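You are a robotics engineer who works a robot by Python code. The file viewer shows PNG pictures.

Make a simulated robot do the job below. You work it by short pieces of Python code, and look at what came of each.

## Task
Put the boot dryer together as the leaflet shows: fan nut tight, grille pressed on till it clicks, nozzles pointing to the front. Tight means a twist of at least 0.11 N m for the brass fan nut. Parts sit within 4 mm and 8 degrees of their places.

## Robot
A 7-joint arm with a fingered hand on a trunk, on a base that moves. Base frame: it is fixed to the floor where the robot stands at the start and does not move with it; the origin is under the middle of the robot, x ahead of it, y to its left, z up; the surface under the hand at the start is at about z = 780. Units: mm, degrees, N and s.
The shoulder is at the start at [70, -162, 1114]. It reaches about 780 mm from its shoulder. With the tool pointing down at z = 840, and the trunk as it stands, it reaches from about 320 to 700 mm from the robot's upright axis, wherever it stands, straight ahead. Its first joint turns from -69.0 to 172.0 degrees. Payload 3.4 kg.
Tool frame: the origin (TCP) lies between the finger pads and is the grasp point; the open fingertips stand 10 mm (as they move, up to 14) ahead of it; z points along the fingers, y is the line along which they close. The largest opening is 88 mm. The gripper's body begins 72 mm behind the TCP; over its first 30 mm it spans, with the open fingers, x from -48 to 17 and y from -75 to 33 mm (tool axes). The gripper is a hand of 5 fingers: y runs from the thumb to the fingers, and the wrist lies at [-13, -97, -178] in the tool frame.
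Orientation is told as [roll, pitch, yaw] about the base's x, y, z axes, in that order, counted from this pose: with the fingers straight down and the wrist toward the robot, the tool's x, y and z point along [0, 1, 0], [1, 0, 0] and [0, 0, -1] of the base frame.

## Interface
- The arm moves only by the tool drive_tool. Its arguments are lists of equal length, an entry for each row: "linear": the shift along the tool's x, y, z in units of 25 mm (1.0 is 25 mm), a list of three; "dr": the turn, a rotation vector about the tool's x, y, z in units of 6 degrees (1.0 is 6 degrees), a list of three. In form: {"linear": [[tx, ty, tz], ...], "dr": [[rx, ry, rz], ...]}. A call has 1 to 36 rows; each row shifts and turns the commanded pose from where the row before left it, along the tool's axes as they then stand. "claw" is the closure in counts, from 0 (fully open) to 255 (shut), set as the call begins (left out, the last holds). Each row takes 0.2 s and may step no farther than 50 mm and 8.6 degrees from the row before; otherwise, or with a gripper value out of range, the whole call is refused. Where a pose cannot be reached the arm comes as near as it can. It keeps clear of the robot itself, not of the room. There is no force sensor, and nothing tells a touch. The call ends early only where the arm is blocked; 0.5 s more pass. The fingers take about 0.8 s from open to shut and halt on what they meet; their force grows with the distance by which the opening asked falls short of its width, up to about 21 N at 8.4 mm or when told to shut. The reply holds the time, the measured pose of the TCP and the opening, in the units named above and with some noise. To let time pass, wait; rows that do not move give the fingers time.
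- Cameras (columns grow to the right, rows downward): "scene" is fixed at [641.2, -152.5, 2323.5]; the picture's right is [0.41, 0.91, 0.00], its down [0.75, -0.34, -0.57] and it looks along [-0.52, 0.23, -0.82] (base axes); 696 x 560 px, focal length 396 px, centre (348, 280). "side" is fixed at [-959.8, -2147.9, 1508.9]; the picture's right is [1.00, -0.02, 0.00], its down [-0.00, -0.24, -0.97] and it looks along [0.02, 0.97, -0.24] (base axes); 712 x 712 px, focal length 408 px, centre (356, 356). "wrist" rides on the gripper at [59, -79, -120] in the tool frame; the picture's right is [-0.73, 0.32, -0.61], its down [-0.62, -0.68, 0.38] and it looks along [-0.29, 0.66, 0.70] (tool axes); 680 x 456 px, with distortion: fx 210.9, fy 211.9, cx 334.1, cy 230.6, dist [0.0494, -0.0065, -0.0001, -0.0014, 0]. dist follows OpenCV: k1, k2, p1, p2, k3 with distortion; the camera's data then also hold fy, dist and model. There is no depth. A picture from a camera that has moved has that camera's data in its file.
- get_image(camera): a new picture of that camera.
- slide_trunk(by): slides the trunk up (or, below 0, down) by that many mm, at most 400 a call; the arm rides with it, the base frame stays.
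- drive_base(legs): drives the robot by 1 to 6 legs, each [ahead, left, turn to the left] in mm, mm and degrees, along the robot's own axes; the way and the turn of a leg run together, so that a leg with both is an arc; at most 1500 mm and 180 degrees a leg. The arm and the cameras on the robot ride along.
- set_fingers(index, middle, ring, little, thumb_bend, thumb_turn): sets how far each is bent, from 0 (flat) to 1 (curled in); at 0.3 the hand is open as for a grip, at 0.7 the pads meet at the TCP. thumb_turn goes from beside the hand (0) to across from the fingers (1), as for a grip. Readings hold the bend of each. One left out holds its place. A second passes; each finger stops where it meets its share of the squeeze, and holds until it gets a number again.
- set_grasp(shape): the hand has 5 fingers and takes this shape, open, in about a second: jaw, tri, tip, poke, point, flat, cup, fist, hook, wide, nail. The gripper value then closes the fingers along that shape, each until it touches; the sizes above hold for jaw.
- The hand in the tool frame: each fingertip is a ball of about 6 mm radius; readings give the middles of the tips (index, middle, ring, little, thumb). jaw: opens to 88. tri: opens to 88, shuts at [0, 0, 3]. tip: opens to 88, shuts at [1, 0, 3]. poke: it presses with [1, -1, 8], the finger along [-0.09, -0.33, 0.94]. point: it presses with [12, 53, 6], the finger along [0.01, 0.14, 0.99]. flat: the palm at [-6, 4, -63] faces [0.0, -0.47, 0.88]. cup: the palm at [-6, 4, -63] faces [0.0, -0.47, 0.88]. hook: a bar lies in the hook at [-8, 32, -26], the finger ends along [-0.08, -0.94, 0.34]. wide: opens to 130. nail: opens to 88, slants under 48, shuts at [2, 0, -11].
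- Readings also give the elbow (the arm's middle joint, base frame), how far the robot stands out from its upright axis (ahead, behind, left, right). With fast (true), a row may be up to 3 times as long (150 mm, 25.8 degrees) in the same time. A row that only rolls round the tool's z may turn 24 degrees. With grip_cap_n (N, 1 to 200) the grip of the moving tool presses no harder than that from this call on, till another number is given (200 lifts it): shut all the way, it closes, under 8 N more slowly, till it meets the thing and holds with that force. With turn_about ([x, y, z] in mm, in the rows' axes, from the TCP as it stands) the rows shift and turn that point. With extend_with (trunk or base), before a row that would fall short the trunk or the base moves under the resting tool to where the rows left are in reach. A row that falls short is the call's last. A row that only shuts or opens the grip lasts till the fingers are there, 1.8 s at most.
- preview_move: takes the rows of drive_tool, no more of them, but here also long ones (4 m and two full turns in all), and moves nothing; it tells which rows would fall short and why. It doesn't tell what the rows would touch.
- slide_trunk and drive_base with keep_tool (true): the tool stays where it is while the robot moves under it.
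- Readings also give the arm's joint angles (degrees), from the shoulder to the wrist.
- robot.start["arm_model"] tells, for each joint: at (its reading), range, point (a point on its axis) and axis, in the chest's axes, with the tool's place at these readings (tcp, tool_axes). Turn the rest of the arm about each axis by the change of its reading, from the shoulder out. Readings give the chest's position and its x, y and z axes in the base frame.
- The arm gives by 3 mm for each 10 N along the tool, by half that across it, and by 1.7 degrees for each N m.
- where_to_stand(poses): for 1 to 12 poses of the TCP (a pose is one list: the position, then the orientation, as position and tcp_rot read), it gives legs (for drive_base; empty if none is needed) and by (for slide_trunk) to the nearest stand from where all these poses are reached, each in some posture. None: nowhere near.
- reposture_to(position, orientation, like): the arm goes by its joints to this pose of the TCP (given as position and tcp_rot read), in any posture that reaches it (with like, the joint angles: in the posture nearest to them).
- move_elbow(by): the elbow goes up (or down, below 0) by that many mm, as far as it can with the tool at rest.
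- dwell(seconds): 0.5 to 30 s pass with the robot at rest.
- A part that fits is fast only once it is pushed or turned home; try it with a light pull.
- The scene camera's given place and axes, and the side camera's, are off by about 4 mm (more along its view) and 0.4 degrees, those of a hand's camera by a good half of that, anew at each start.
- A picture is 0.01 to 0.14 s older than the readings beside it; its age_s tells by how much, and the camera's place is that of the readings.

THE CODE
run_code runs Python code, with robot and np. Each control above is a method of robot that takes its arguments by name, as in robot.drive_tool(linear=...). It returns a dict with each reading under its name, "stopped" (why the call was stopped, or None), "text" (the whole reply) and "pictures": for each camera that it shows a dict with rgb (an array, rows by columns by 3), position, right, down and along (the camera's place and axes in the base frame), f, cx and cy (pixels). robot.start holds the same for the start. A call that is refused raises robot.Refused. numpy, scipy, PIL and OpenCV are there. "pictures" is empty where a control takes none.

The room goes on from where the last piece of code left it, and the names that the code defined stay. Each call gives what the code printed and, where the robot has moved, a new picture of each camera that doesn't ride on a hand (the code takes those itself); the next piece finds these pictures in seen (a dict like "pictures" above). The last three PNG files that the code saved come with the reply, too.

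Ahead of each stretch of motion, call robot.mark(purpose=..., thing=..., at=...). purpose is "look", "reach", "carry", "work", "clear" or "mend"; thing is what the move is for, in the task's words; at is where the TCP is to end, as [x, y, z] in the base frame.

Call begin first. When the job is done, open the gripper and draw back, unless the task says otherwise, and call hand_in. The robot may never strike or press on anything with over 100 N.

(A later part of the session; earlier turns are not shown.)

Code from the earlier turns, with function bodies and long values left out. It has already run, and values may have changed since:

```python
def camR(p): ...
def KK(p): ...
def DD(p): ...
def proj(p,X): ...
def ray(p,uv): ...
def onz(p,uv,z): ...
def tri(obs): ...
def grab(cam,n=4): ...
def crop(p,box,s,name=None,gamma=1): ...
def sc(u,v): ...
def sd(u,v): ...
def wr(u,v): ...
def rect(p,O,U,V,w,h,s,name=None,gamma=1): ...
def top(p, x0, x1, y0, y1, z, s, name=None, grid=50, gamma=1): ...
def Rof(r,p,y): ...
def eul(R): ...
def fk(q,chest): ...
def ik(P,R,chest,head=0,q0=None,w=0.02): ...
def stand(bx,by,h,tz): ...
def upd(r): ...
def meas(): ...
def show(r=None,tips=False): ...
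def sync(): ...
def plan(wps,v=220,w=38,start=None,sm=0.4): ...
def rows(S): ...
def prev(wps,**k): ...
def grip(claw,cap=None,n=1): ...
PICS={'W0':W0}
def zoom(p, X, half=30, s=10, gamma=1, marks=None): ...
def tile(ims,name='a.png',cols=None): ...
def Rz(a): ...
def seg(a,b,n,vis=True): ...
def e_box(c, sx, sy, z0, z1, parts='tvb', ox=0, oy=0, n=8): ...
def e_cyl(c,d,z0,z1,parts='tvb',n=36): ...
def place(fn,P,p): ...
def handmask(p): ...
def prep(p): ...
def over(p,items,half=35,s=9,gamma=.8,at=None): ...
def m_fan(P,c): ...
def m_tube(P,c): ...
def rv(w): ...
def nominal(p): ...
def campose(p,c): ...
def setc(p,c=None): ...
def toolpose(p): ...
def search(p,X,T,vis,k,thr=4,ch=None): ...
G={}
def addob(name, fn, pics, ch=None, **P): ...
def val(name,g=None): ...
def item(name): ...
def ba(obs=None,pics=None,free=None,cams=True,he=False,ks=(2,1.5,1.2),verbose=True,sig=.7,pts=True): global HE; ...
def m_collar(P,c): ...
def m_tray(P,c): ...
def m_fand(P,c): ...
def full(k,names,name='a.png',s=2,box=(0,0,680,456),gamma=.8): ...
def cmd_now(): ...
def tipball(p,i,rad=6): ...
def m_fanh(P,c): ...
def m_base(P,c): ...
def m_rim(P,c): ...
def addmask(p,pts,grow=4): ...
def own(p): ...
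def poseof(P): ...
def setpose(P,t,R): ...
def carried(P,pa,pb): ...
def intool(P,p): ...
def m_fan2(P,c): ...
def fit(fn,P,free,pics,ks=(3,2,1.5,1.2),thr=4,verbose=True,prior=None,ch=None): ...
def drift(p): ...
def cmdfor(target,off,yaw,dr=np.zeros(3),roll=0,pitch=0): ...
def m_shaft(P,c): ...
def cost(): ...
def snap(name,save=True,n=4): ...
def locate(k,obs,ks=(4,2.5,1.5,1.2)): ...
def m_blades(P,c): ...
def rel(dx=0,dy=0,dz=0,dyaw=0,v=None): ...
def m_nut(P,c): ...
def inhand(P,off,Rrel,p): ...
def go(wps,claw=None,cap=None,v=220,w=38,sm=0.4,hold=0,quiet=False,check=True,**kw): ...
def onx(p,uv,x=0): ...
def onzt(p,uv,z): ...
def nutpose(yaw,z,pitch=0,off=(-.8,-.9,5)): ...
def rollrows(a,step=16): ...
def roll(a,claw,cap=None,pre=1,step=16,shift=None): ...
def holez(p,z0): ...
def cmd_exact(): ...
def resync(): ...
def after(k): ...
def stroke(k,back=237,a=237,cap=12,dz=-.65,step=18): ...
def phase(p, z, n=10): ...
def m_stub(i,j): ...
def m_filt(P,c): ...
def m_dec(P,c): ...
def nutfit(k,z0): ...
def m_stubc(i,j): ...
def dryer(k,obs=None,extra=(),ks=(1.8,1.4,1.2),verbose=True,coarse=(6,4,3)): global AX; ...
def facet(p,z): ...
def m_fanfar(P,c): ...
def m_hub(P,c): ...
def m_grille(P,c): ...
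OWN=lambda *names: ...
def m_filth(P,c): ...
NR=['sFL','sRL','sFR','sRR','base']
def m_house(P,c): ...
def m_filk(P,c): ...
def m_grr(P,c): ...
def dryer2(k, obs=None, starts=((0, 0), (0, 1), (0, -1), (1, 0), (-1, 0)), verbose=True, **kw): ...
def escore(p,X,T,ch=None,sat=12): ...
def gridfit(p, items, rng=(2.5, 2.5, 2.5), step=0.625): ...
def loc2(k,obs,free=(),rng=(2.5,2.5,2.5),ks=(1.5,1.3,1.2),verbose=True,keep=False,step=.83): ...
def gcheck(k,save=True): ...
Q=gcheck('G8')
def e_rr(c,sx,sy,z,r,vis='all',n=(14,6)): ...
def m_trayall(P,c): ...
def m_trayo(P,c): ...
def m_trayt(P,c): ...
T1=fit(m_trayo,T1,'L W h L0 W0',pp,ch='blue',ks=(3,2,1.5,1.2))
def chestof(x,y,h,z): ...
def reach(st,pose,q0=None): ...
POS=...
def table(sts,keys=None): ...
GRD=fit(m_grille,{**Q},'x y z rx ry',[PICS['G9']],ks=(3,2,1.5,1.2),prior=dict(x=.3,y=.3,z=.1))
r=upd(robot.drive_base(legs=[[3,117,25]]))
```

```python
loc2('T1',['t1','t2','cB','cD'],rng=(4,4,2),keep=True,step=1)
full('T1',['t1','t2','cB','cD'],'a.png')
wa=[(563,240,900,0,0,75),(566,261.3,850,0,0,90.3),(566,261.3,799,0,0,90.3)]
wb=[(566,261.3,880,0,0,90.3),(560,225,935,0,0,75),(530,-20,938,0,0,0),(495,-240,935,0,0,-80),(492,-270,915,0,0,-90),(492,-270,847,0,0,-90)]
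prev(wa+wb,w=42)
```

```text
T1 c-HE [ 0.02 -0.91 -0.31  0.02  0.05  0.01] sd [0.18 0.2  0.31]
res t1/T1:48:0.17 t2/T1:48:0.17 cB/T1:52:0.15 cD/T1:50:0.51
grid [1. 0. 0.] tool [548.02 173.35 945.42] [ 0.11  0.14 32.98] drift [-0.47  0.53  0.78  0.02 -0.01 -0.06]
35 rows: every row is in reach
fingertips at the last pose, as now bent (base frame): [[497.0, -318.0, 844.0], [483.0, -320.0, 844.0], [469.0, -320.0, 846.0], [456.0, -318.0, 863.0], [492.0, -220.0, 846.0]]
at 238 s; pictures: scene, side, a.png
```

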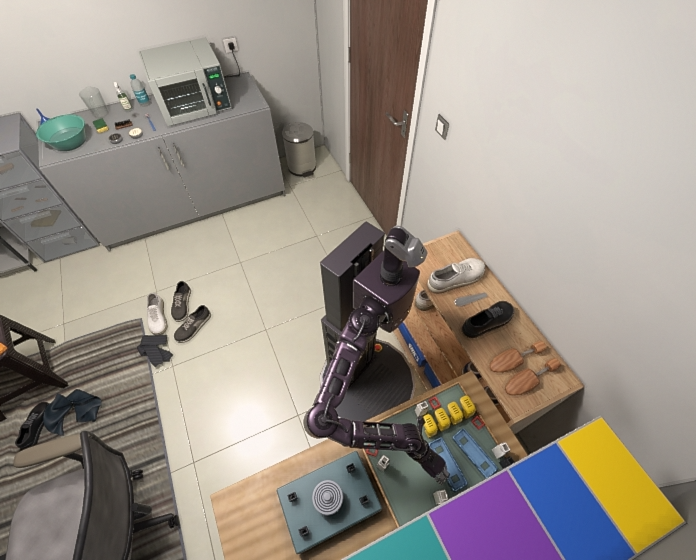

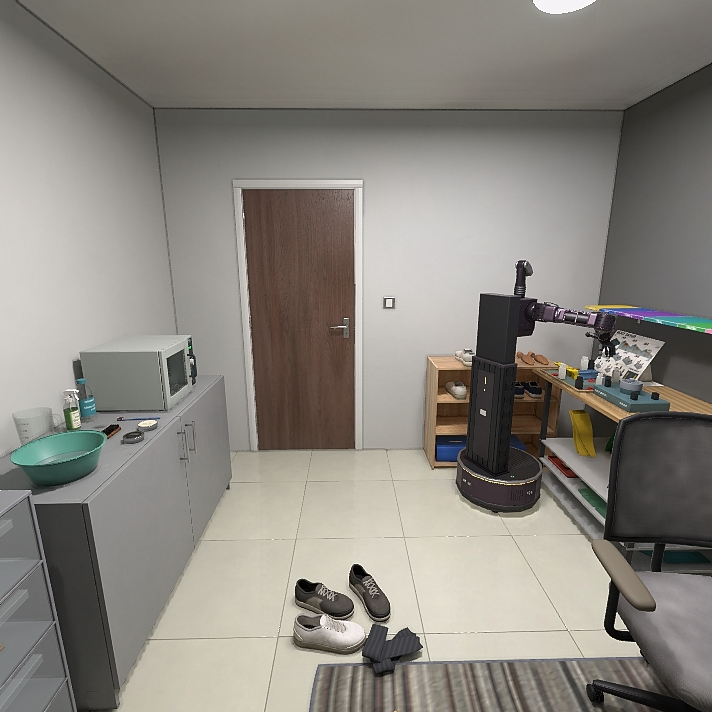

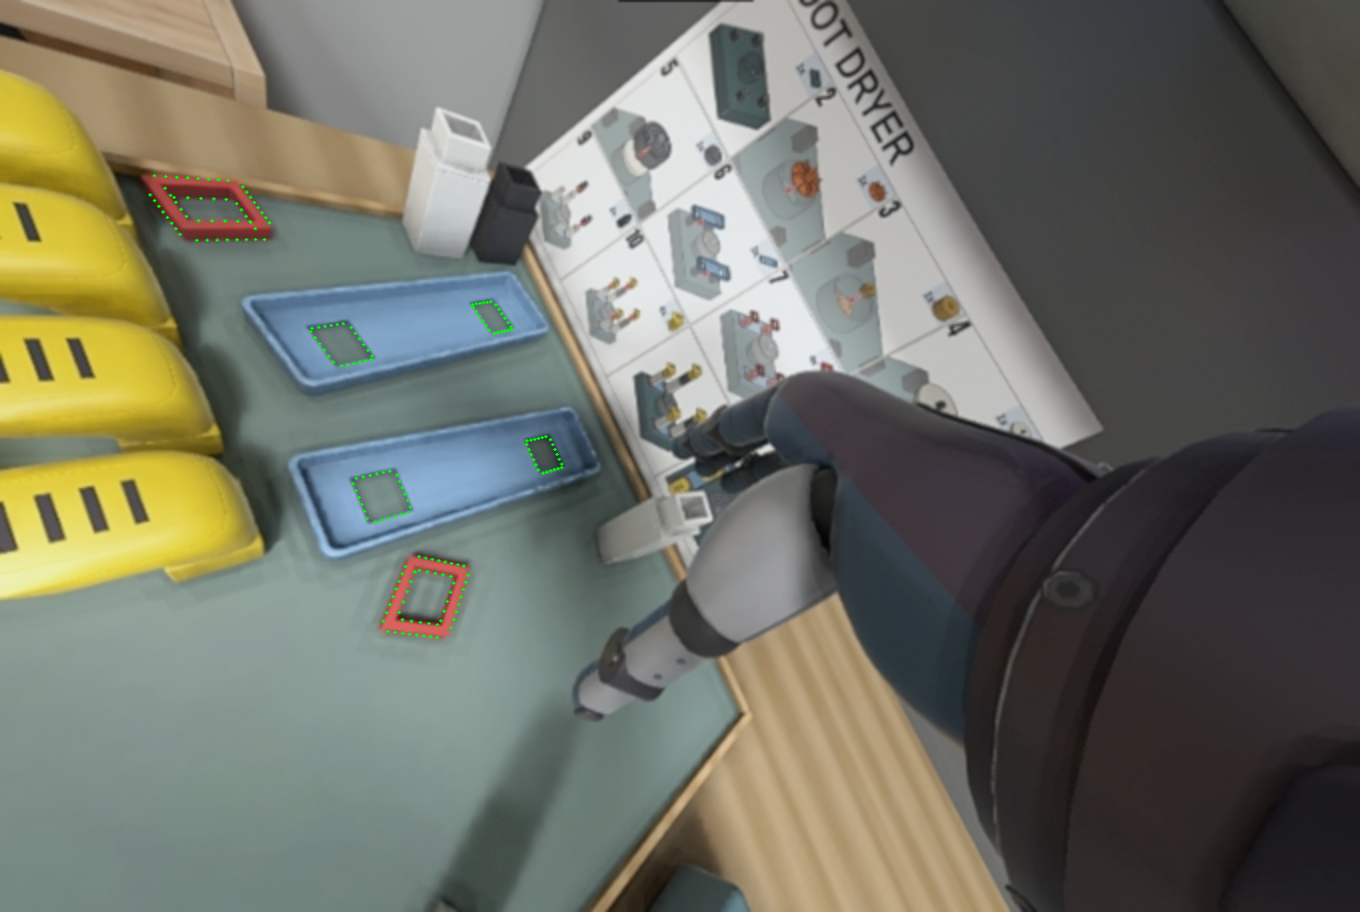

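```python
TD={k:T1[k] for k in('L','W','h','L0','W0')};TD.update(W=55.3,h=14.8,W0=51)
def m_trayf(P,c): return e_rr(c,P['L'],P['W'],P['h'],9,'far')+m_tray(P,c)+e_rr(c,P['L0'],P['W0'],0,9,'near')
go([(555,240,905,0,0,72),(559,260.8,860,0,0,90.3),(559,260.8,815,0,0,90.3,110)],claw=52,cap=8);show(tips=True)
snap('T2');loc2('T2',['t1','t2','cB','cD'],keep=True)
full('T2',[(m_trayf,{**val('t1'),**TD}),'t2','cB','cD'],'a.png')
```

```text
t 241.0 pos [559.8, 261.7, 813.6] rot [0.0, 0.0, 90.3] open 69.9 stop None q [62.5, 50.0, -91.5, 72.6, 116.2, -39.6, -64.1] chest [4.7, 237.6, 1217.3]
  cmd [559.  260.8 815.    0.    0.   90.3] meas-cmd [ 0.8  0.9 -1.4  0.   0.   0. ]
t 241.0 pos [559.8, 261.7, 813.6] rot [0.0, 0.0, 90.3] open 69.9 stop None q [62.5, 50.0, -91.5, 72.6, 116.2, -39.6, -64.1] chest [4.7, 237.6, 1217.3]
  cmd [559.  260.8 815.    0.    0.   90.3] meas-cmd [ 0.8  0.9 -1.4  0.   0.   0. ]
  tips [[4.9, 40.9, 3.1], [-9.0, 41.2, 3.1], [-23.2, 41.9, 0.8], [-36.5, 41.4, -12.5], [-0.3, -40.5, 3.0]] bend [0.38, 0.38, 0.38, 0.38, 0.38, 0.99]

T2 c-HE [-0.55  0.18 -0.05  0.    0.   -0.  ] sd [0.07 0.07 0.2 ]
res t1/T2:25:0.19 t2/T2:23:0.11 cB/T2:52:0.28 cD/T2:47:0.32
grid [-0.84 -0.01 -0.01] tool [560.01 261.8  814.45] [-0.   -0.07 90.22] drift [ 1.01  1.   -0.55 -0.   -0.07 -0.08]
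at 241 s; pictures: scene, side, w.png, a.png
```

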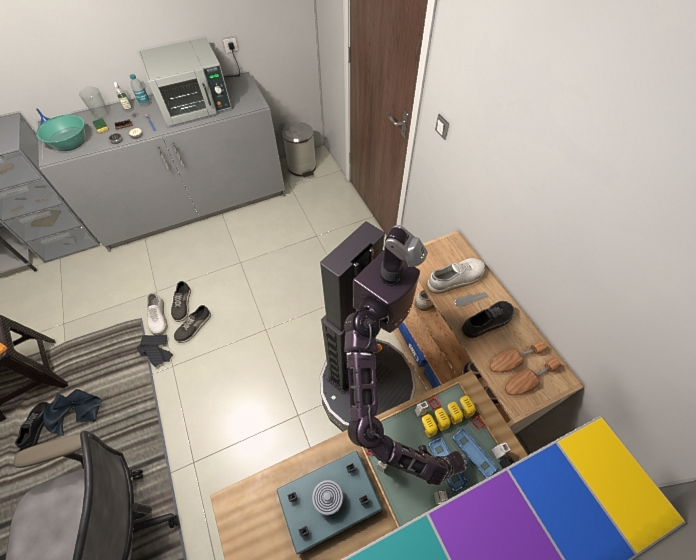

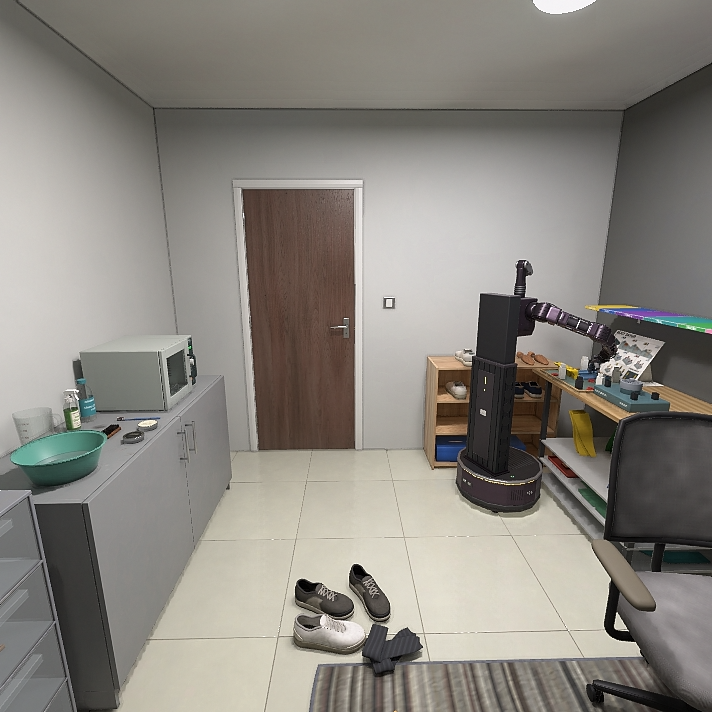

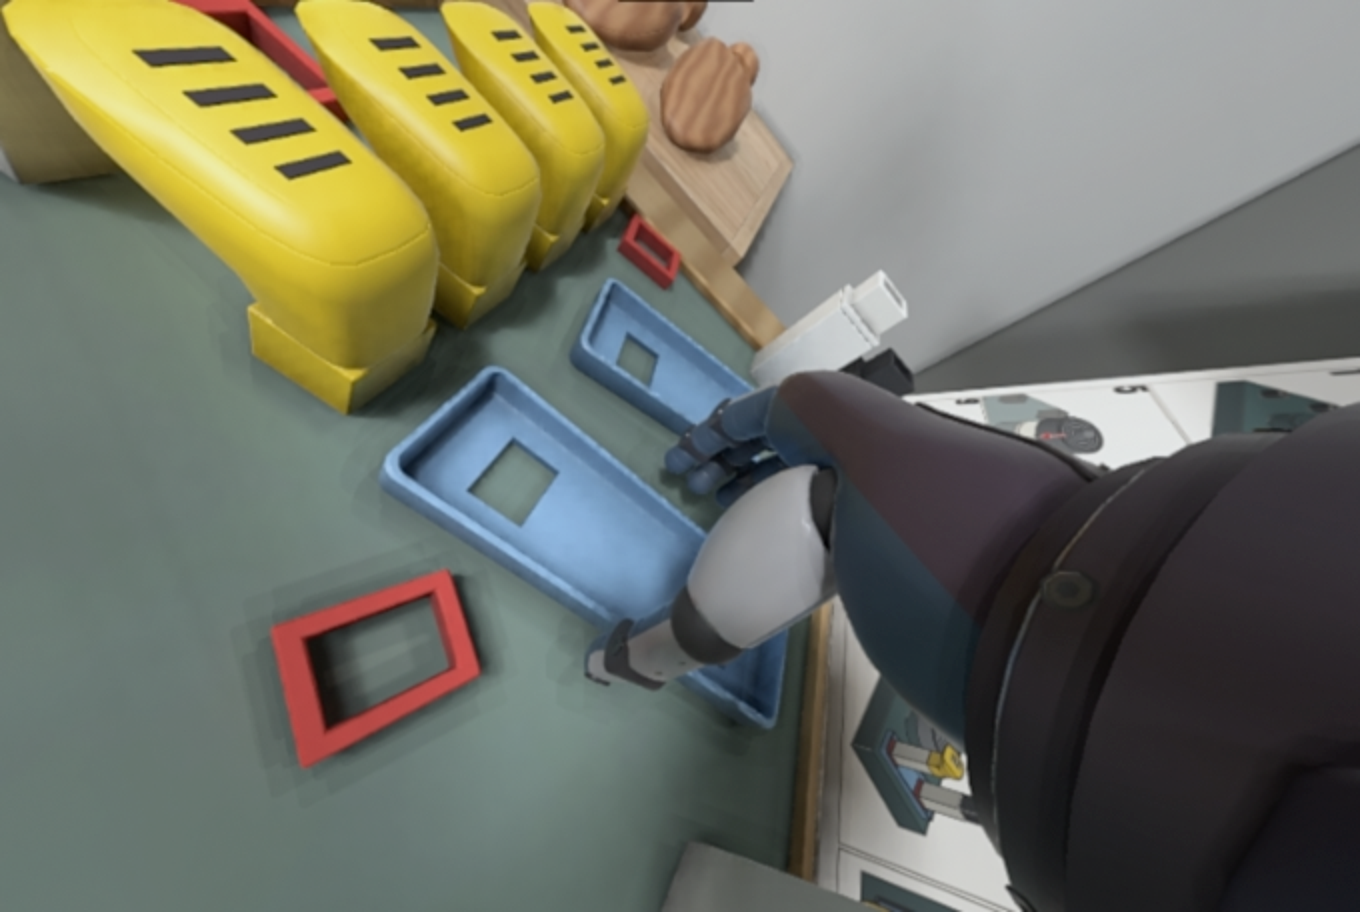

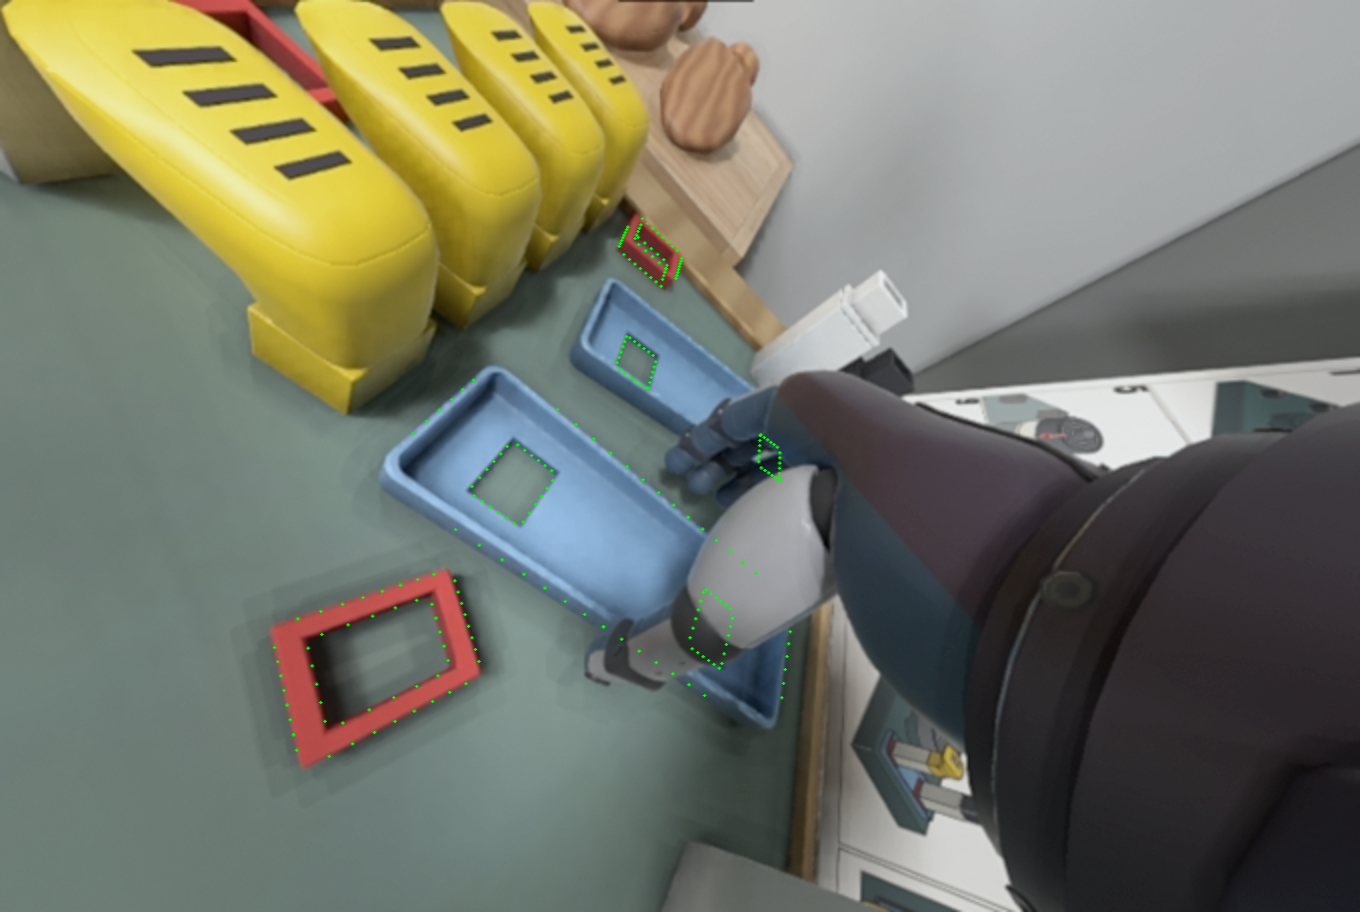

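```python
go([(559,260.4,799.3,0,0,90.3)],v=50)
grip(255,8,n=3)
snap('T3',False);loc2('T3',['t2','cB','cD'],keep=True)
def m_trayr(P,c): return e_rr(c,P['L'],P['W'],P['h'],9,'all',n=(24,8))+e_rr(c,P['L']-2*P['w'],P['W']-2*P['w'],P['h'],7,'all',n=(24,8))+sum([e_box(c,P['ix'],P['iy'],0,P['t'],'FB',ox=s*P['pitch']/2,n=8) for s in(-1,1)],[])
TA={**val('t1'),**TD,'w':2.5}
TA=fit(m_trayr,TA,'L W h w t',[PICS[k] for k in('T1','T2','G1','G2','W2','W3')],ks=(1.5,1.2,1.))
TB=fit(m_trayr,TA,'x y yaw',[PICS['T3']],ks=(3,2,1.5,1.2,1))
TB2=fit(m_trayr,TB,'x y z yaw rx ry',[PICS['T3']],ks=(1.5,1.2,1))
tile([over(PICS['T2'],[(m_trayr,TA)],half=110,s=4),over(PICS['T3'],[(m_trayr,TB)],half=110,s=4)],'a.png',2)
```

```text
t 242.2 pos [558.9, 261.6, 799.5] rot [0.0, 0.0, 90.3] open 69.9 stop None q [60.4, 48.8, -90.5, 70.3, 116.8, -39.1, -66.3] chest [4.7, 237.7, 1217.3]
  cmd [559.  260.4 799.3   0.    0.   90.3] meas-cmd [-0.1  1.2  0.2  0.   0.   0. ]
t 243.9 pos [558.8, 261.4, 799.5] rot [0.0, 0.0, 90.3] open 51.7 stop None q [60.4, 48.8, -90.5, 70.3, 116.8, -39.1, -66.3] chest [4.7, 237.7, 1217.3]
  cmd [559.  260.4 799.3   0.    0.   90.3] meas-cmd [-0.2  1.   0.2  0.   0.   0. ]
  tips [[4.7, 31.3, 3.9], [-8.9, 30.9, 2.8], [-23.2, 30.4, 1.5], [-36.0, 28.1, -10.5], [1.2, -32.6, 3.4]] bend [0.47, 0.47, 0.47, 0.52, 0.47, 0.99]

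T3 c-HE [-0.17 -0.5  -0.    0.01  0.   -0.02] sd [0.07 0.07 0.21]
res t2/T3:17:0.18 cB/T3:52:0.34 cD/T3:47:0.37
grid [-0.01  0.82 -0.84] tool [559.2  261.18 800.19] [-0.04 -0.05 90.21] drift [ 0.2   0.78  0.89 -0.04 -0.05 -0.09]
L=170.16(0.17) W=56.06(0.08) h=13.43(0.07) w=3.07(0.06) t=1.85(0.14) | n 783 res 0.38
x=561.09(0.23) y=261.57(0.26) yaw=0.23(0.33) | n 105 res 0.62
x=561.11(0.18) y=261.00(0.65) z=788.00(0.67) yaw=0.12(0.37) rx=-0.57(0.83) ry=0.25(0.61) | n 108 res 0.48
at 244 s; pictures: scene, side, a.png
```

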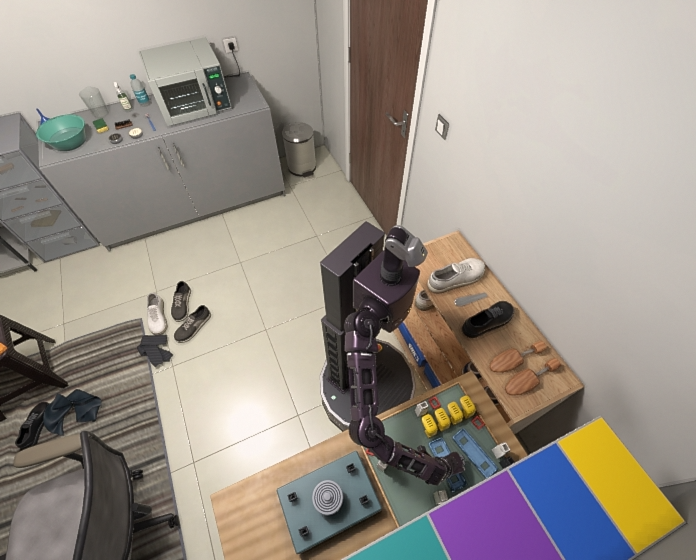

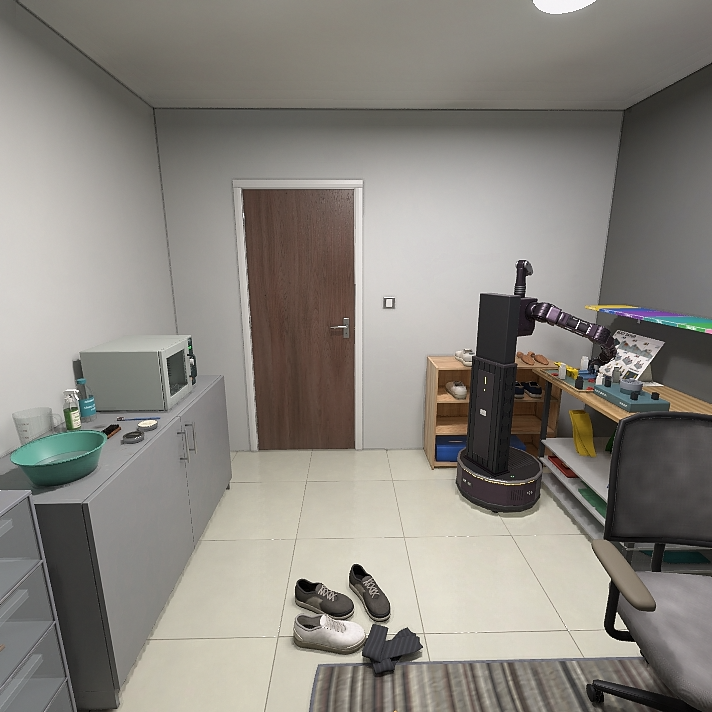

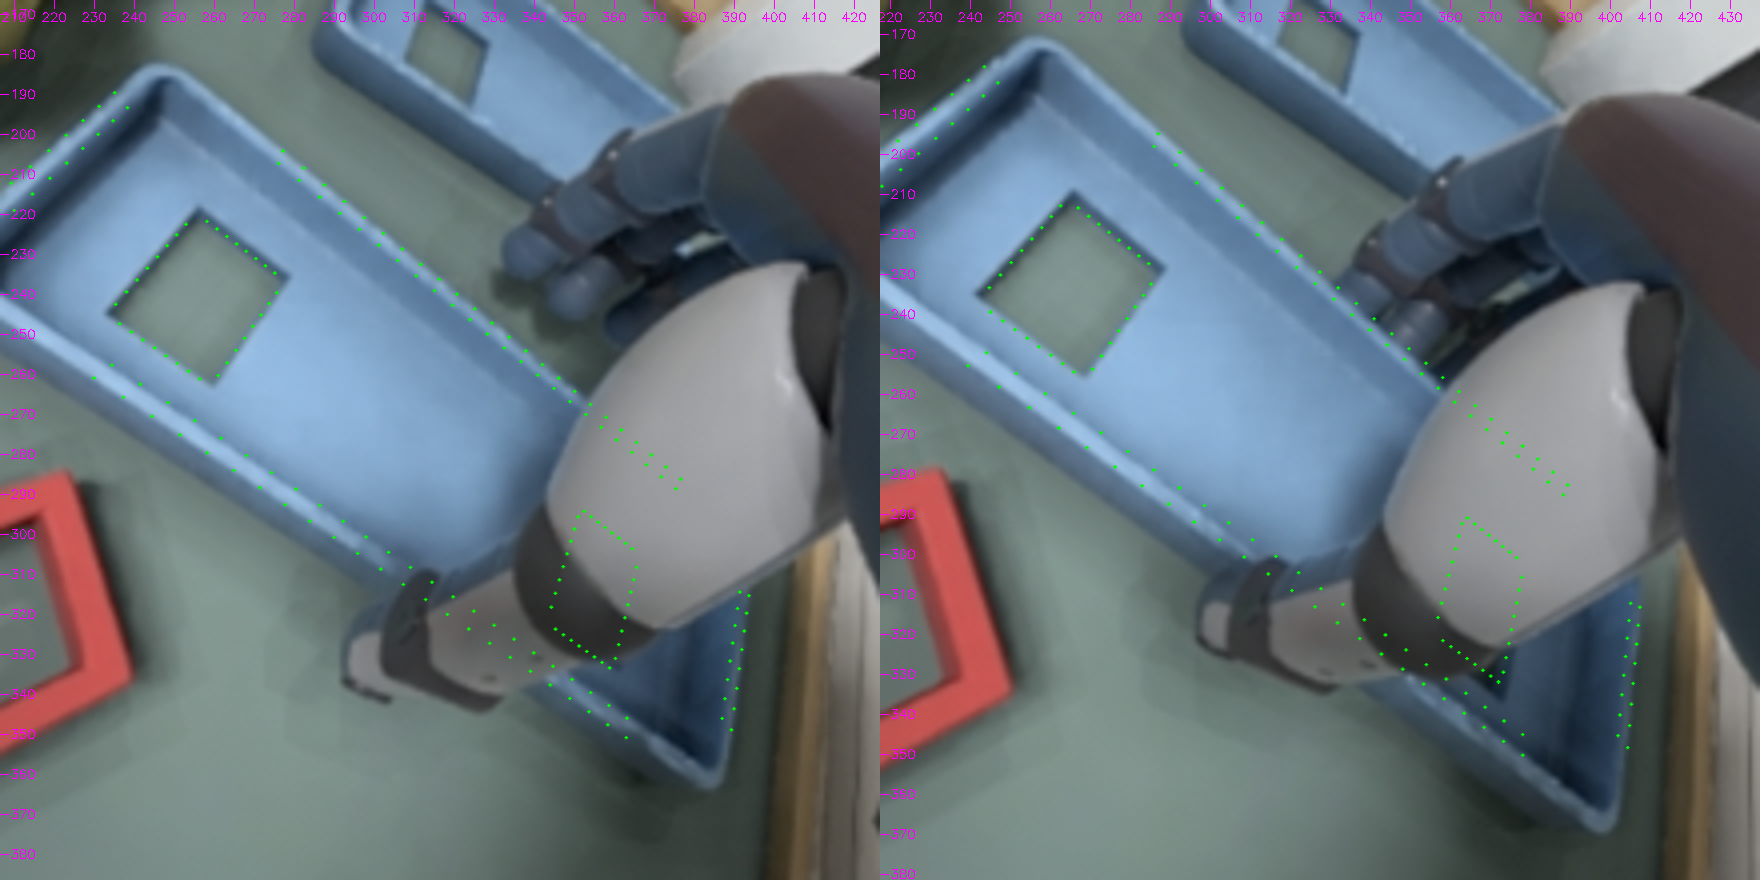

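```python
def seg2(p,q,n,v=True):
    p=np.array(p,float);q=np.array(q,float);t=np.linspace(0,1,n)[:,None];T=(q-p)/np.linalg.norm(q-p)
    return (p+(q-p)*t,np.tile(T,(n,1)),np.full(n,bool(v)))
def e_rr2(c,sx,sy,z,r,vis='all',n=(14,6)):
    a,b=sx/2,sy/2;fv=[c[1]>b,c[0]<-a,c[1]<-b,c[0]>a];o=[]
    S=[((a-r,b),(-a+r,b),n[0]),((-a,b-r),(-a,-b+r),n[1]),((-a+r,-b),(a-r,-b),n[0]),((a,-b+r),(a,b-r),n[1])]
    for i,(p,q,m) in enumerate(S): o.append(seg2((*p,z),(*q,z),m,True if vis=='all' else (fv[i] if vis=='near' else not fv[i])))
    return o
def m_trayr(P,c): return e_rr2(c,P['L'],P['W'],P['h'],8,'far',n=(32,10))+e_rr2(c,P['L0'],P['W0'],0,8,'near',n=(32,10))+sum([e_box(c,P['ix'],P['iy'],0,P['t'],'FB',ox=s*P['pitch']/2,n=8) for s in(-1,1)],[])
TA={**val('t1'),**TD}
TA=fit(m_trayr,TA,'L W h L0 W0 t',[PICS[k] for k in('T1','T2','G1','G2','W2','W3','F6')],ks=(1.5,1.2,1.),ch='blue')
a=fit(m_trayr,TA,'x y yaw',[PICS['T2']],ks=(2,1.5,1.2,1),ch='blue')
TB=fit(m_trayr,TA,'x y yaw',[PICS['T3']],ks=(2,1.5,1.2,1),ch='blue')
tile([over(PICS['T2'],[(m_trayr,TA)],half=120,s=4),over(PICS['T3'],[(m_trayr,TB)],half=120,s=4)],'a.png',2)
```

```text
L=169.95(0.15) W=56.53(0.10) h=13.71(0.09) L0=168.92(0.26) W0=53.74(0.14) t=2.27(0.09) | n 743 res 0.23
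x=561.23(0.04) y=261.18(0.07) yaw=0.43(0.09) | n 96 res 0.17
x=560.81(0.05) y=260.15(0.12) yaw=-1.51(0.13) | n 92 res 0.21
at 244 s; pictures: a.png
```

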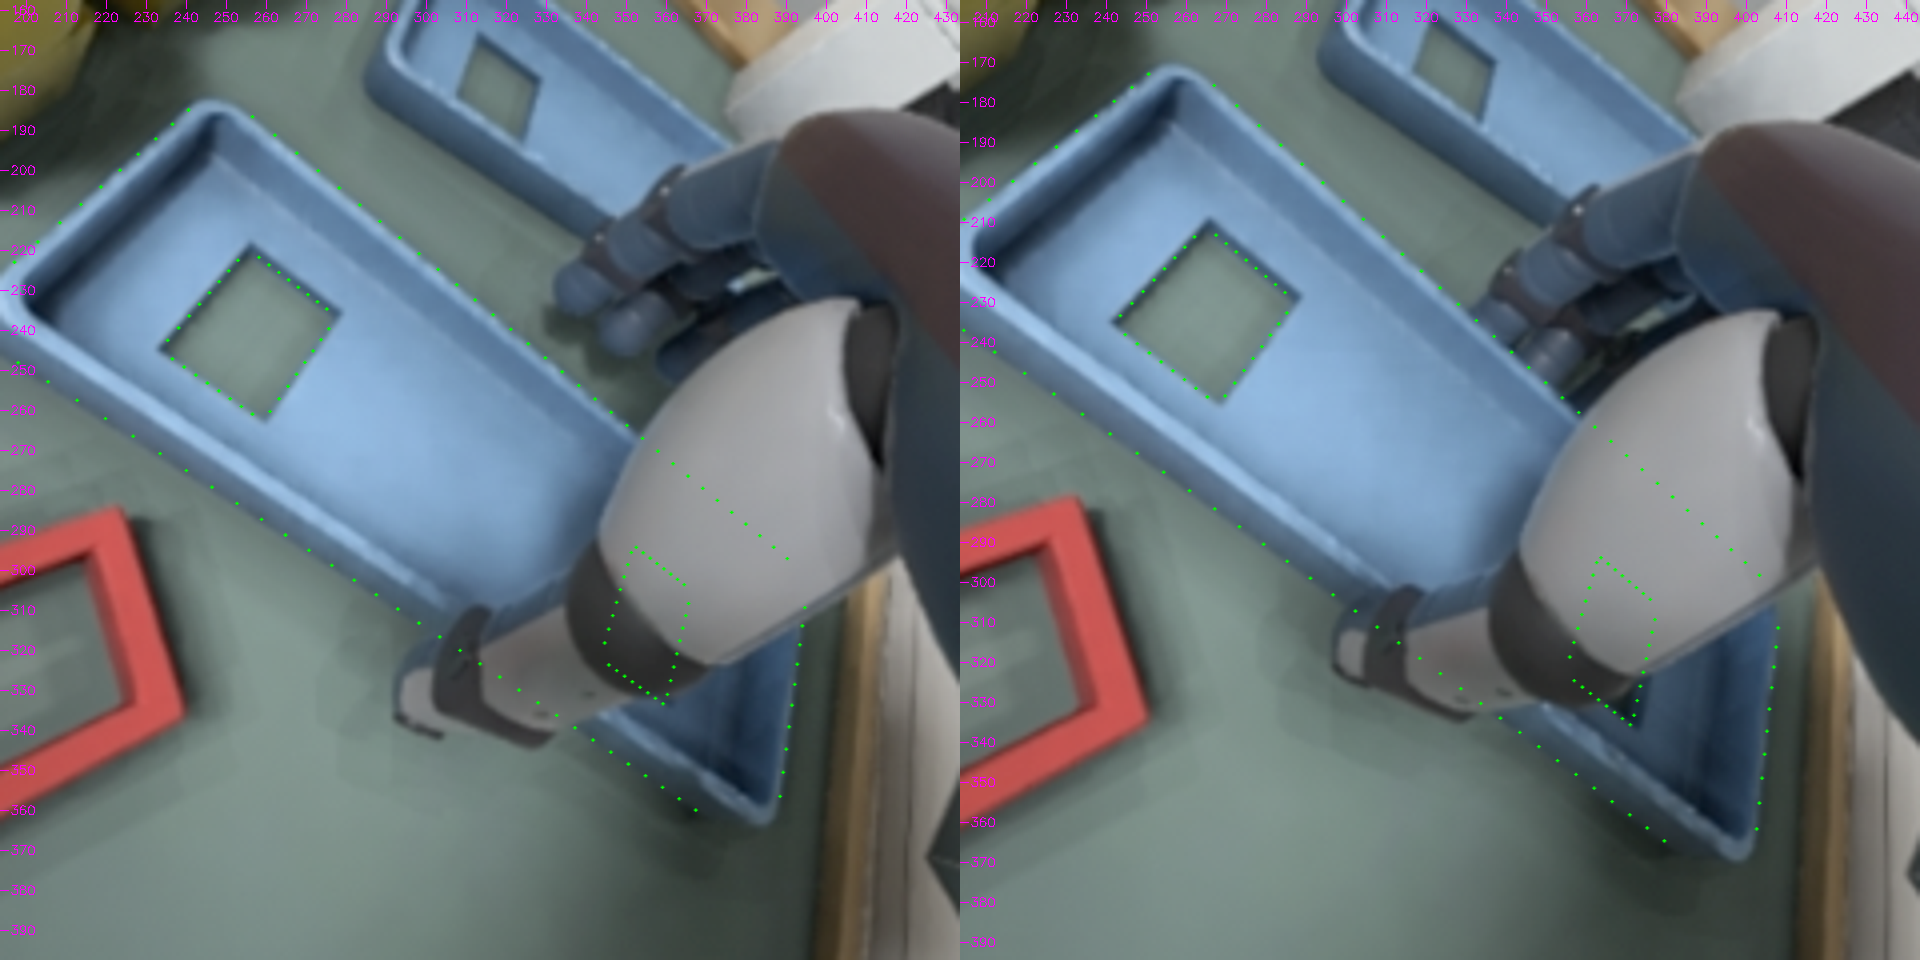

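```python
g=val('gr');addob('grD',m_grille,[],None,x='d.x',y='d.y',z=(862.7,),D=(g['D'],),h=(g['h'],),d=(g['d'],),H=(g['H'],))
print(val('sRR'),val('base'))
offT,RT=intool(TB,PICS['T3']);dyT=TB['yaw']-eul(toolpose(PICS['T3'])[1])[2];print(offT,dyT)
yw=-180-dyT
tg=cmdfor([G['d.x'],G['d.y']-104.75,868.8+5],offT,yw);print(tg)
robot.mark(purpose='carry',thing='blue tray',at=[float(tg[0]),float(tg[1]),848])
wb=[(559,260.4,850,0,0,90.3,110),(556,235,925,0,0,78),(530,-20,940,0,0,0),(497,-235,940,0,0,-78),(tg[0],tg[1],918,0,0,yw),tuple(tg)+(80,)]
go(wb,w=41);show(tips=True)
snap('T4')
full('T4',NR+['grD',(m_trayr,inhand(TB,offT,RT,PICS['T4']))],'a.png')
```

```text
{'x': 492.15, 'y': -165.0, 'z': np.float64(835.8199698757182), 'yaw': 0.0, 'sx': np.float64(19.329506229152297), 'sy': np.float64(25.42246074992361), 'h': np.float64(33.06301108788605), 'px': np.float64(103.82681191979717), 'py': np.float64(209.5087901801665), 'ix': np.float64(14.017110657428239), 'iy': np.float64(20.199440315919706)} {'x': 492.15, 'y': -165.0, 'z': np.float64(835.8199698757182), 'yaw': 0.0, 'sx': np.float64(194.6297373740055), 'sy': np.float64(291.16774165833124)}
[-1.6  -1.05 12.67] -91.72151707199563
[ 493.78 -270.75  886.47    0.      0.    -88.28]
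t 250.0 pos [496.1, -269.2, 886.4] rot [-0.1, 0.3, -88.0] open 52.4 stop None q [72.7, 95.7, -108.0, 78.8, 58.4, -64.9, 113.9] chest [3.5, 236.7, 1215.1]
  cmd [ 493.78 -270.75  886.47    0.      0.    -88.28] meas-cmd [ 2.32  1.55 -0.07 -0.1   0.3   0.28]
t 250.0 pos [496.1, -269.2, 886.4] rot [-0.1, 0.3, -88.0] open 52.4 stop None q [72.7, 95.7, -108.0, 78.8, 58.4, -64.9, 113.9] chest [3.5, 236.7, 1215.1]
  cmd [ 493.78 -270.75  886.47    0.      0.    -88.28] meas-cmd [ 2.32  1.55 -0.07 -0.1   0.3   0.28]
  tips [[4.7, 31.3, 3.9], [-8.9, 30.9, 2.8], [-23.1, 30.4, 0.5], [-36.0, 28.1, -10.5], [0.4, -33.2, 3.4]] bend [0.47, 0.47, 0.48, 0.52, 0.46, 1.0]
at 250 s; pictures: scene, side, w.png, a.png
```

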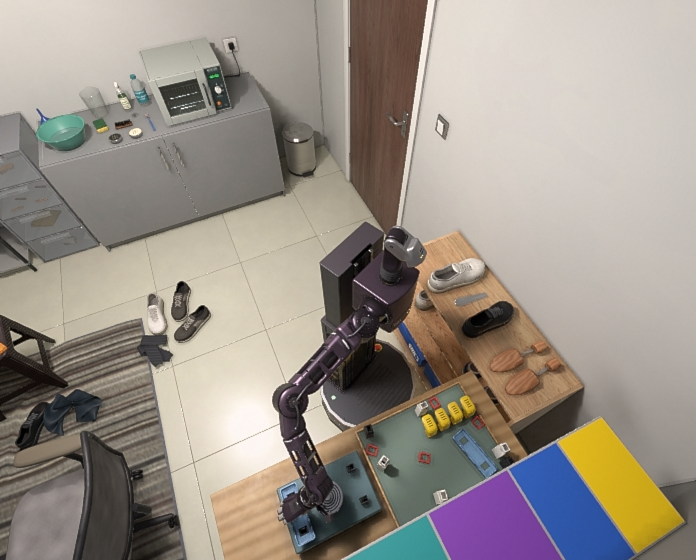

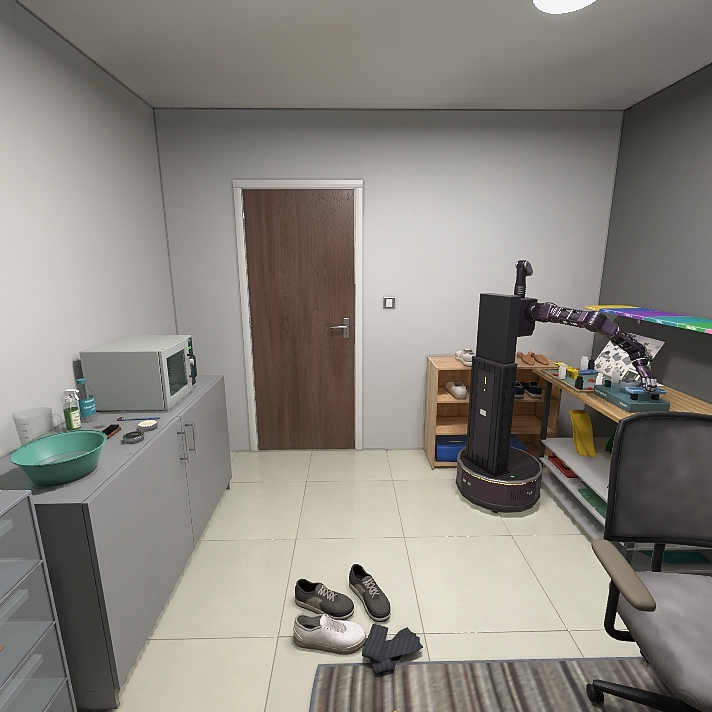

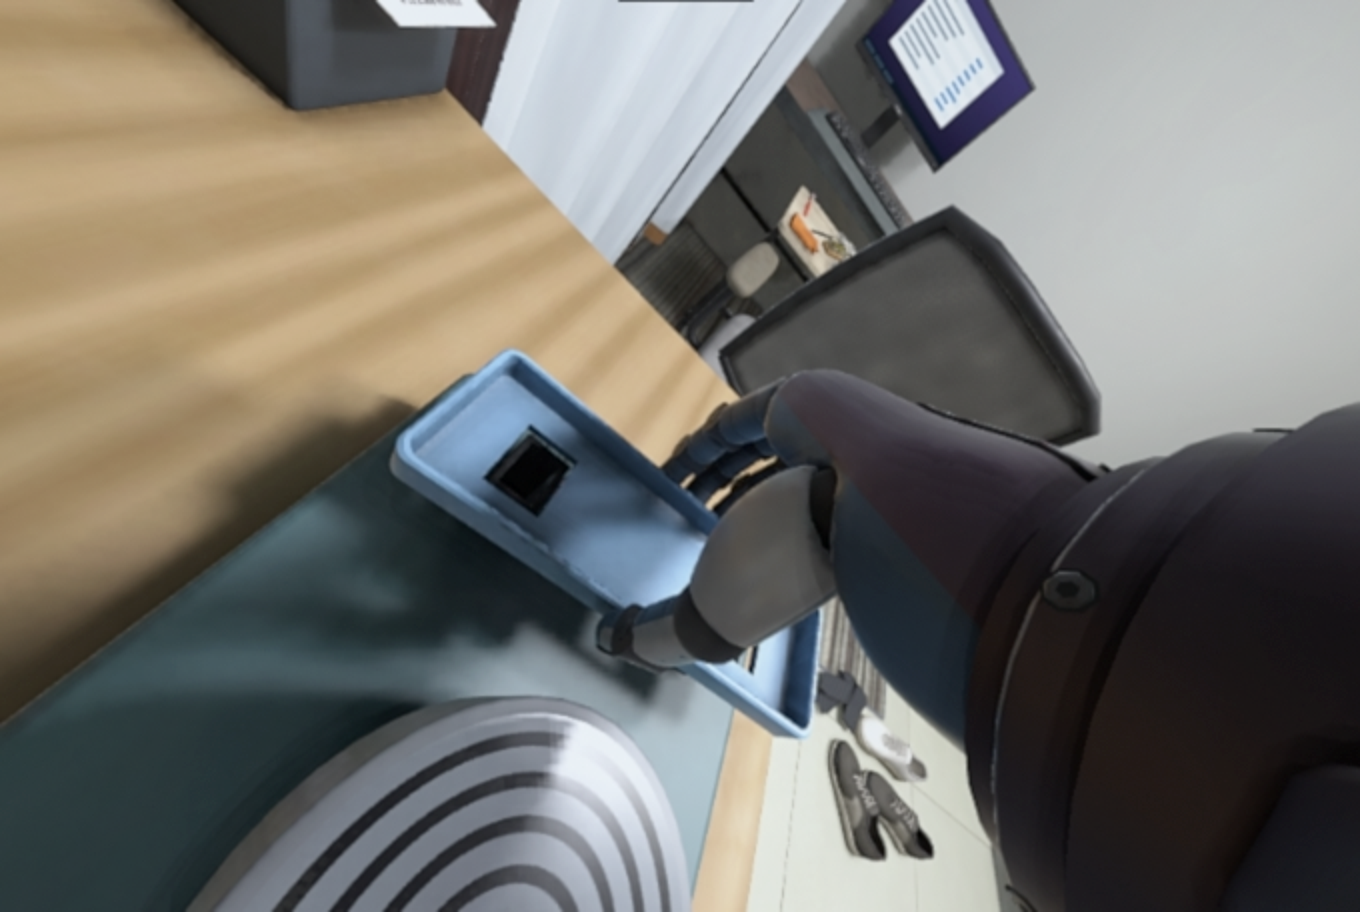

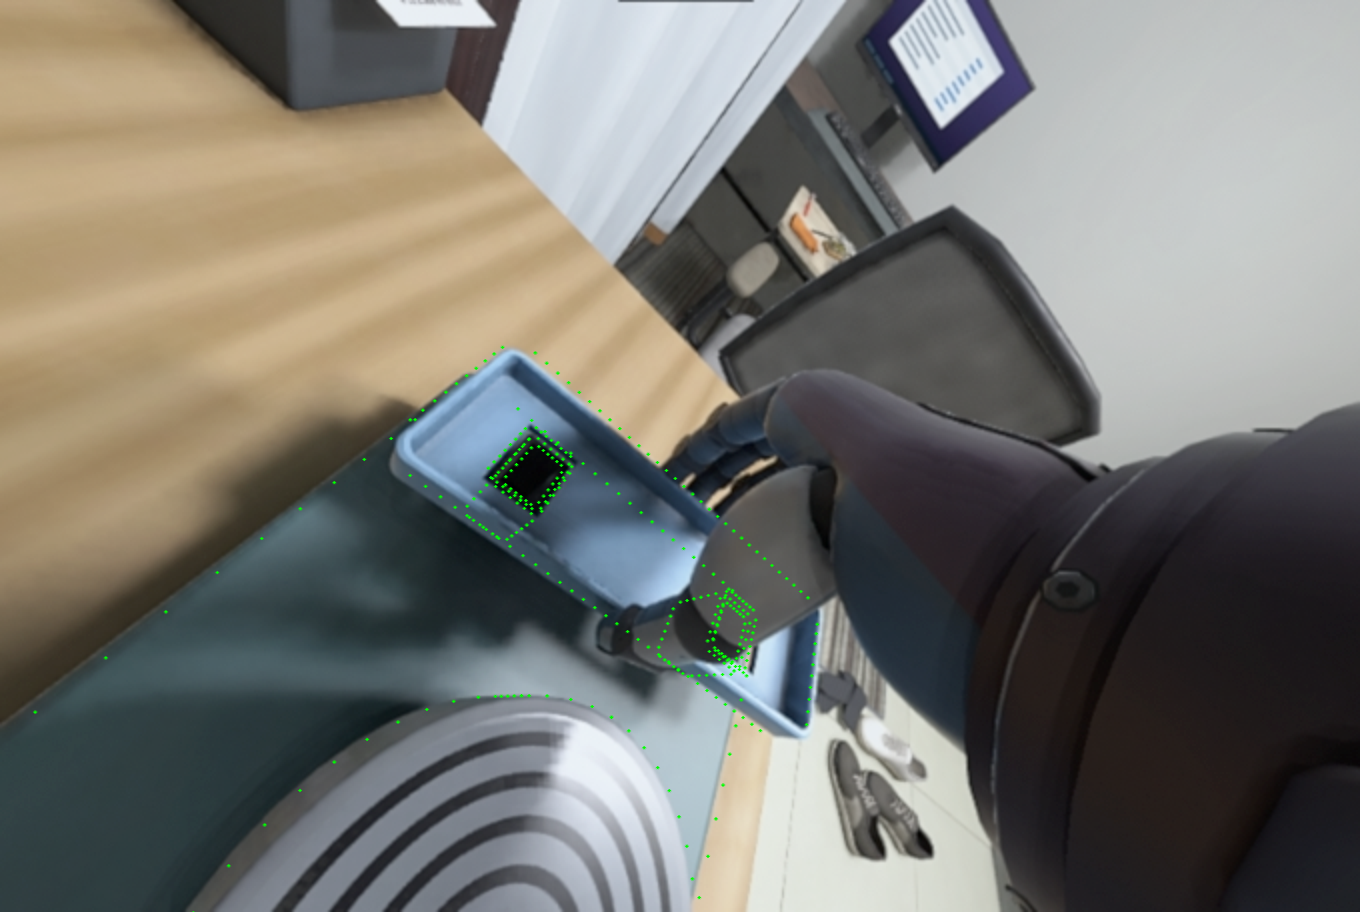

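```python
p=PICS['T4']
Th=inhand(TB,offT,RT,p)
def m_trayx(P,c): return m_trayr(P,c)+e_rr2(c,P['L']-1,P['W']-1,P['h'],8,'near',n=(24,8))
T5=fit(m_trayr,Th,'x y z yaw rx ry',[p],ks=(5,4,3,2,1.5,1.2,1),ch='blue',prior=dict(x=.1,y=.1,z=.1))
T6=fit(m_trayr,T5,'x y z yaw rx ry',[p],ks=(1.5,1.2,1),prior=dict(x=.1,y=.1,z=.1))
print(Th)
a=over(p,[(m_trayx,T6)],half=120,s=4,gamma=.6)
b=np.array(crop(p,(235,205,295,265),16,gamma=.45))
tile([a,b],'a.png',2)
```

```text
x=493.53(0.10) y=-268.29(0.27) z=873.81(0.33) yaw=-179.24(0.18) rx=2.75(0.66) ry=1.56(0.26) | n 80 res 0.24
x=493.44(0.08) y=-268.71(0.21) z=873.03(0.28) yaw=-179.23(0.16) rx=0.84(0.54) ry=1.65(0.29) | n 90 res 0.24
{'x': 494.5807132046915, 'y': -268.76732164779446, 'z': 873.7374732841566, 'yaw': -179.85435228031238, 'ix': np.float64(21.07263240192222), 'iy': np.float64(27.38971173948977), 'pitch': np.float64(103.82681191979717), 't': 2.2685390534901493, 'L': 169.94581893894352, 'W': 56.529056361278926, 'h': 13.711189039885305, 'L0': 168.916467950348, 'W0': 53.743973474682655, 'rx': 0.29936491820644084, 'ry': 0.10011694246675393}
at 250 s; pictures: a.png
```

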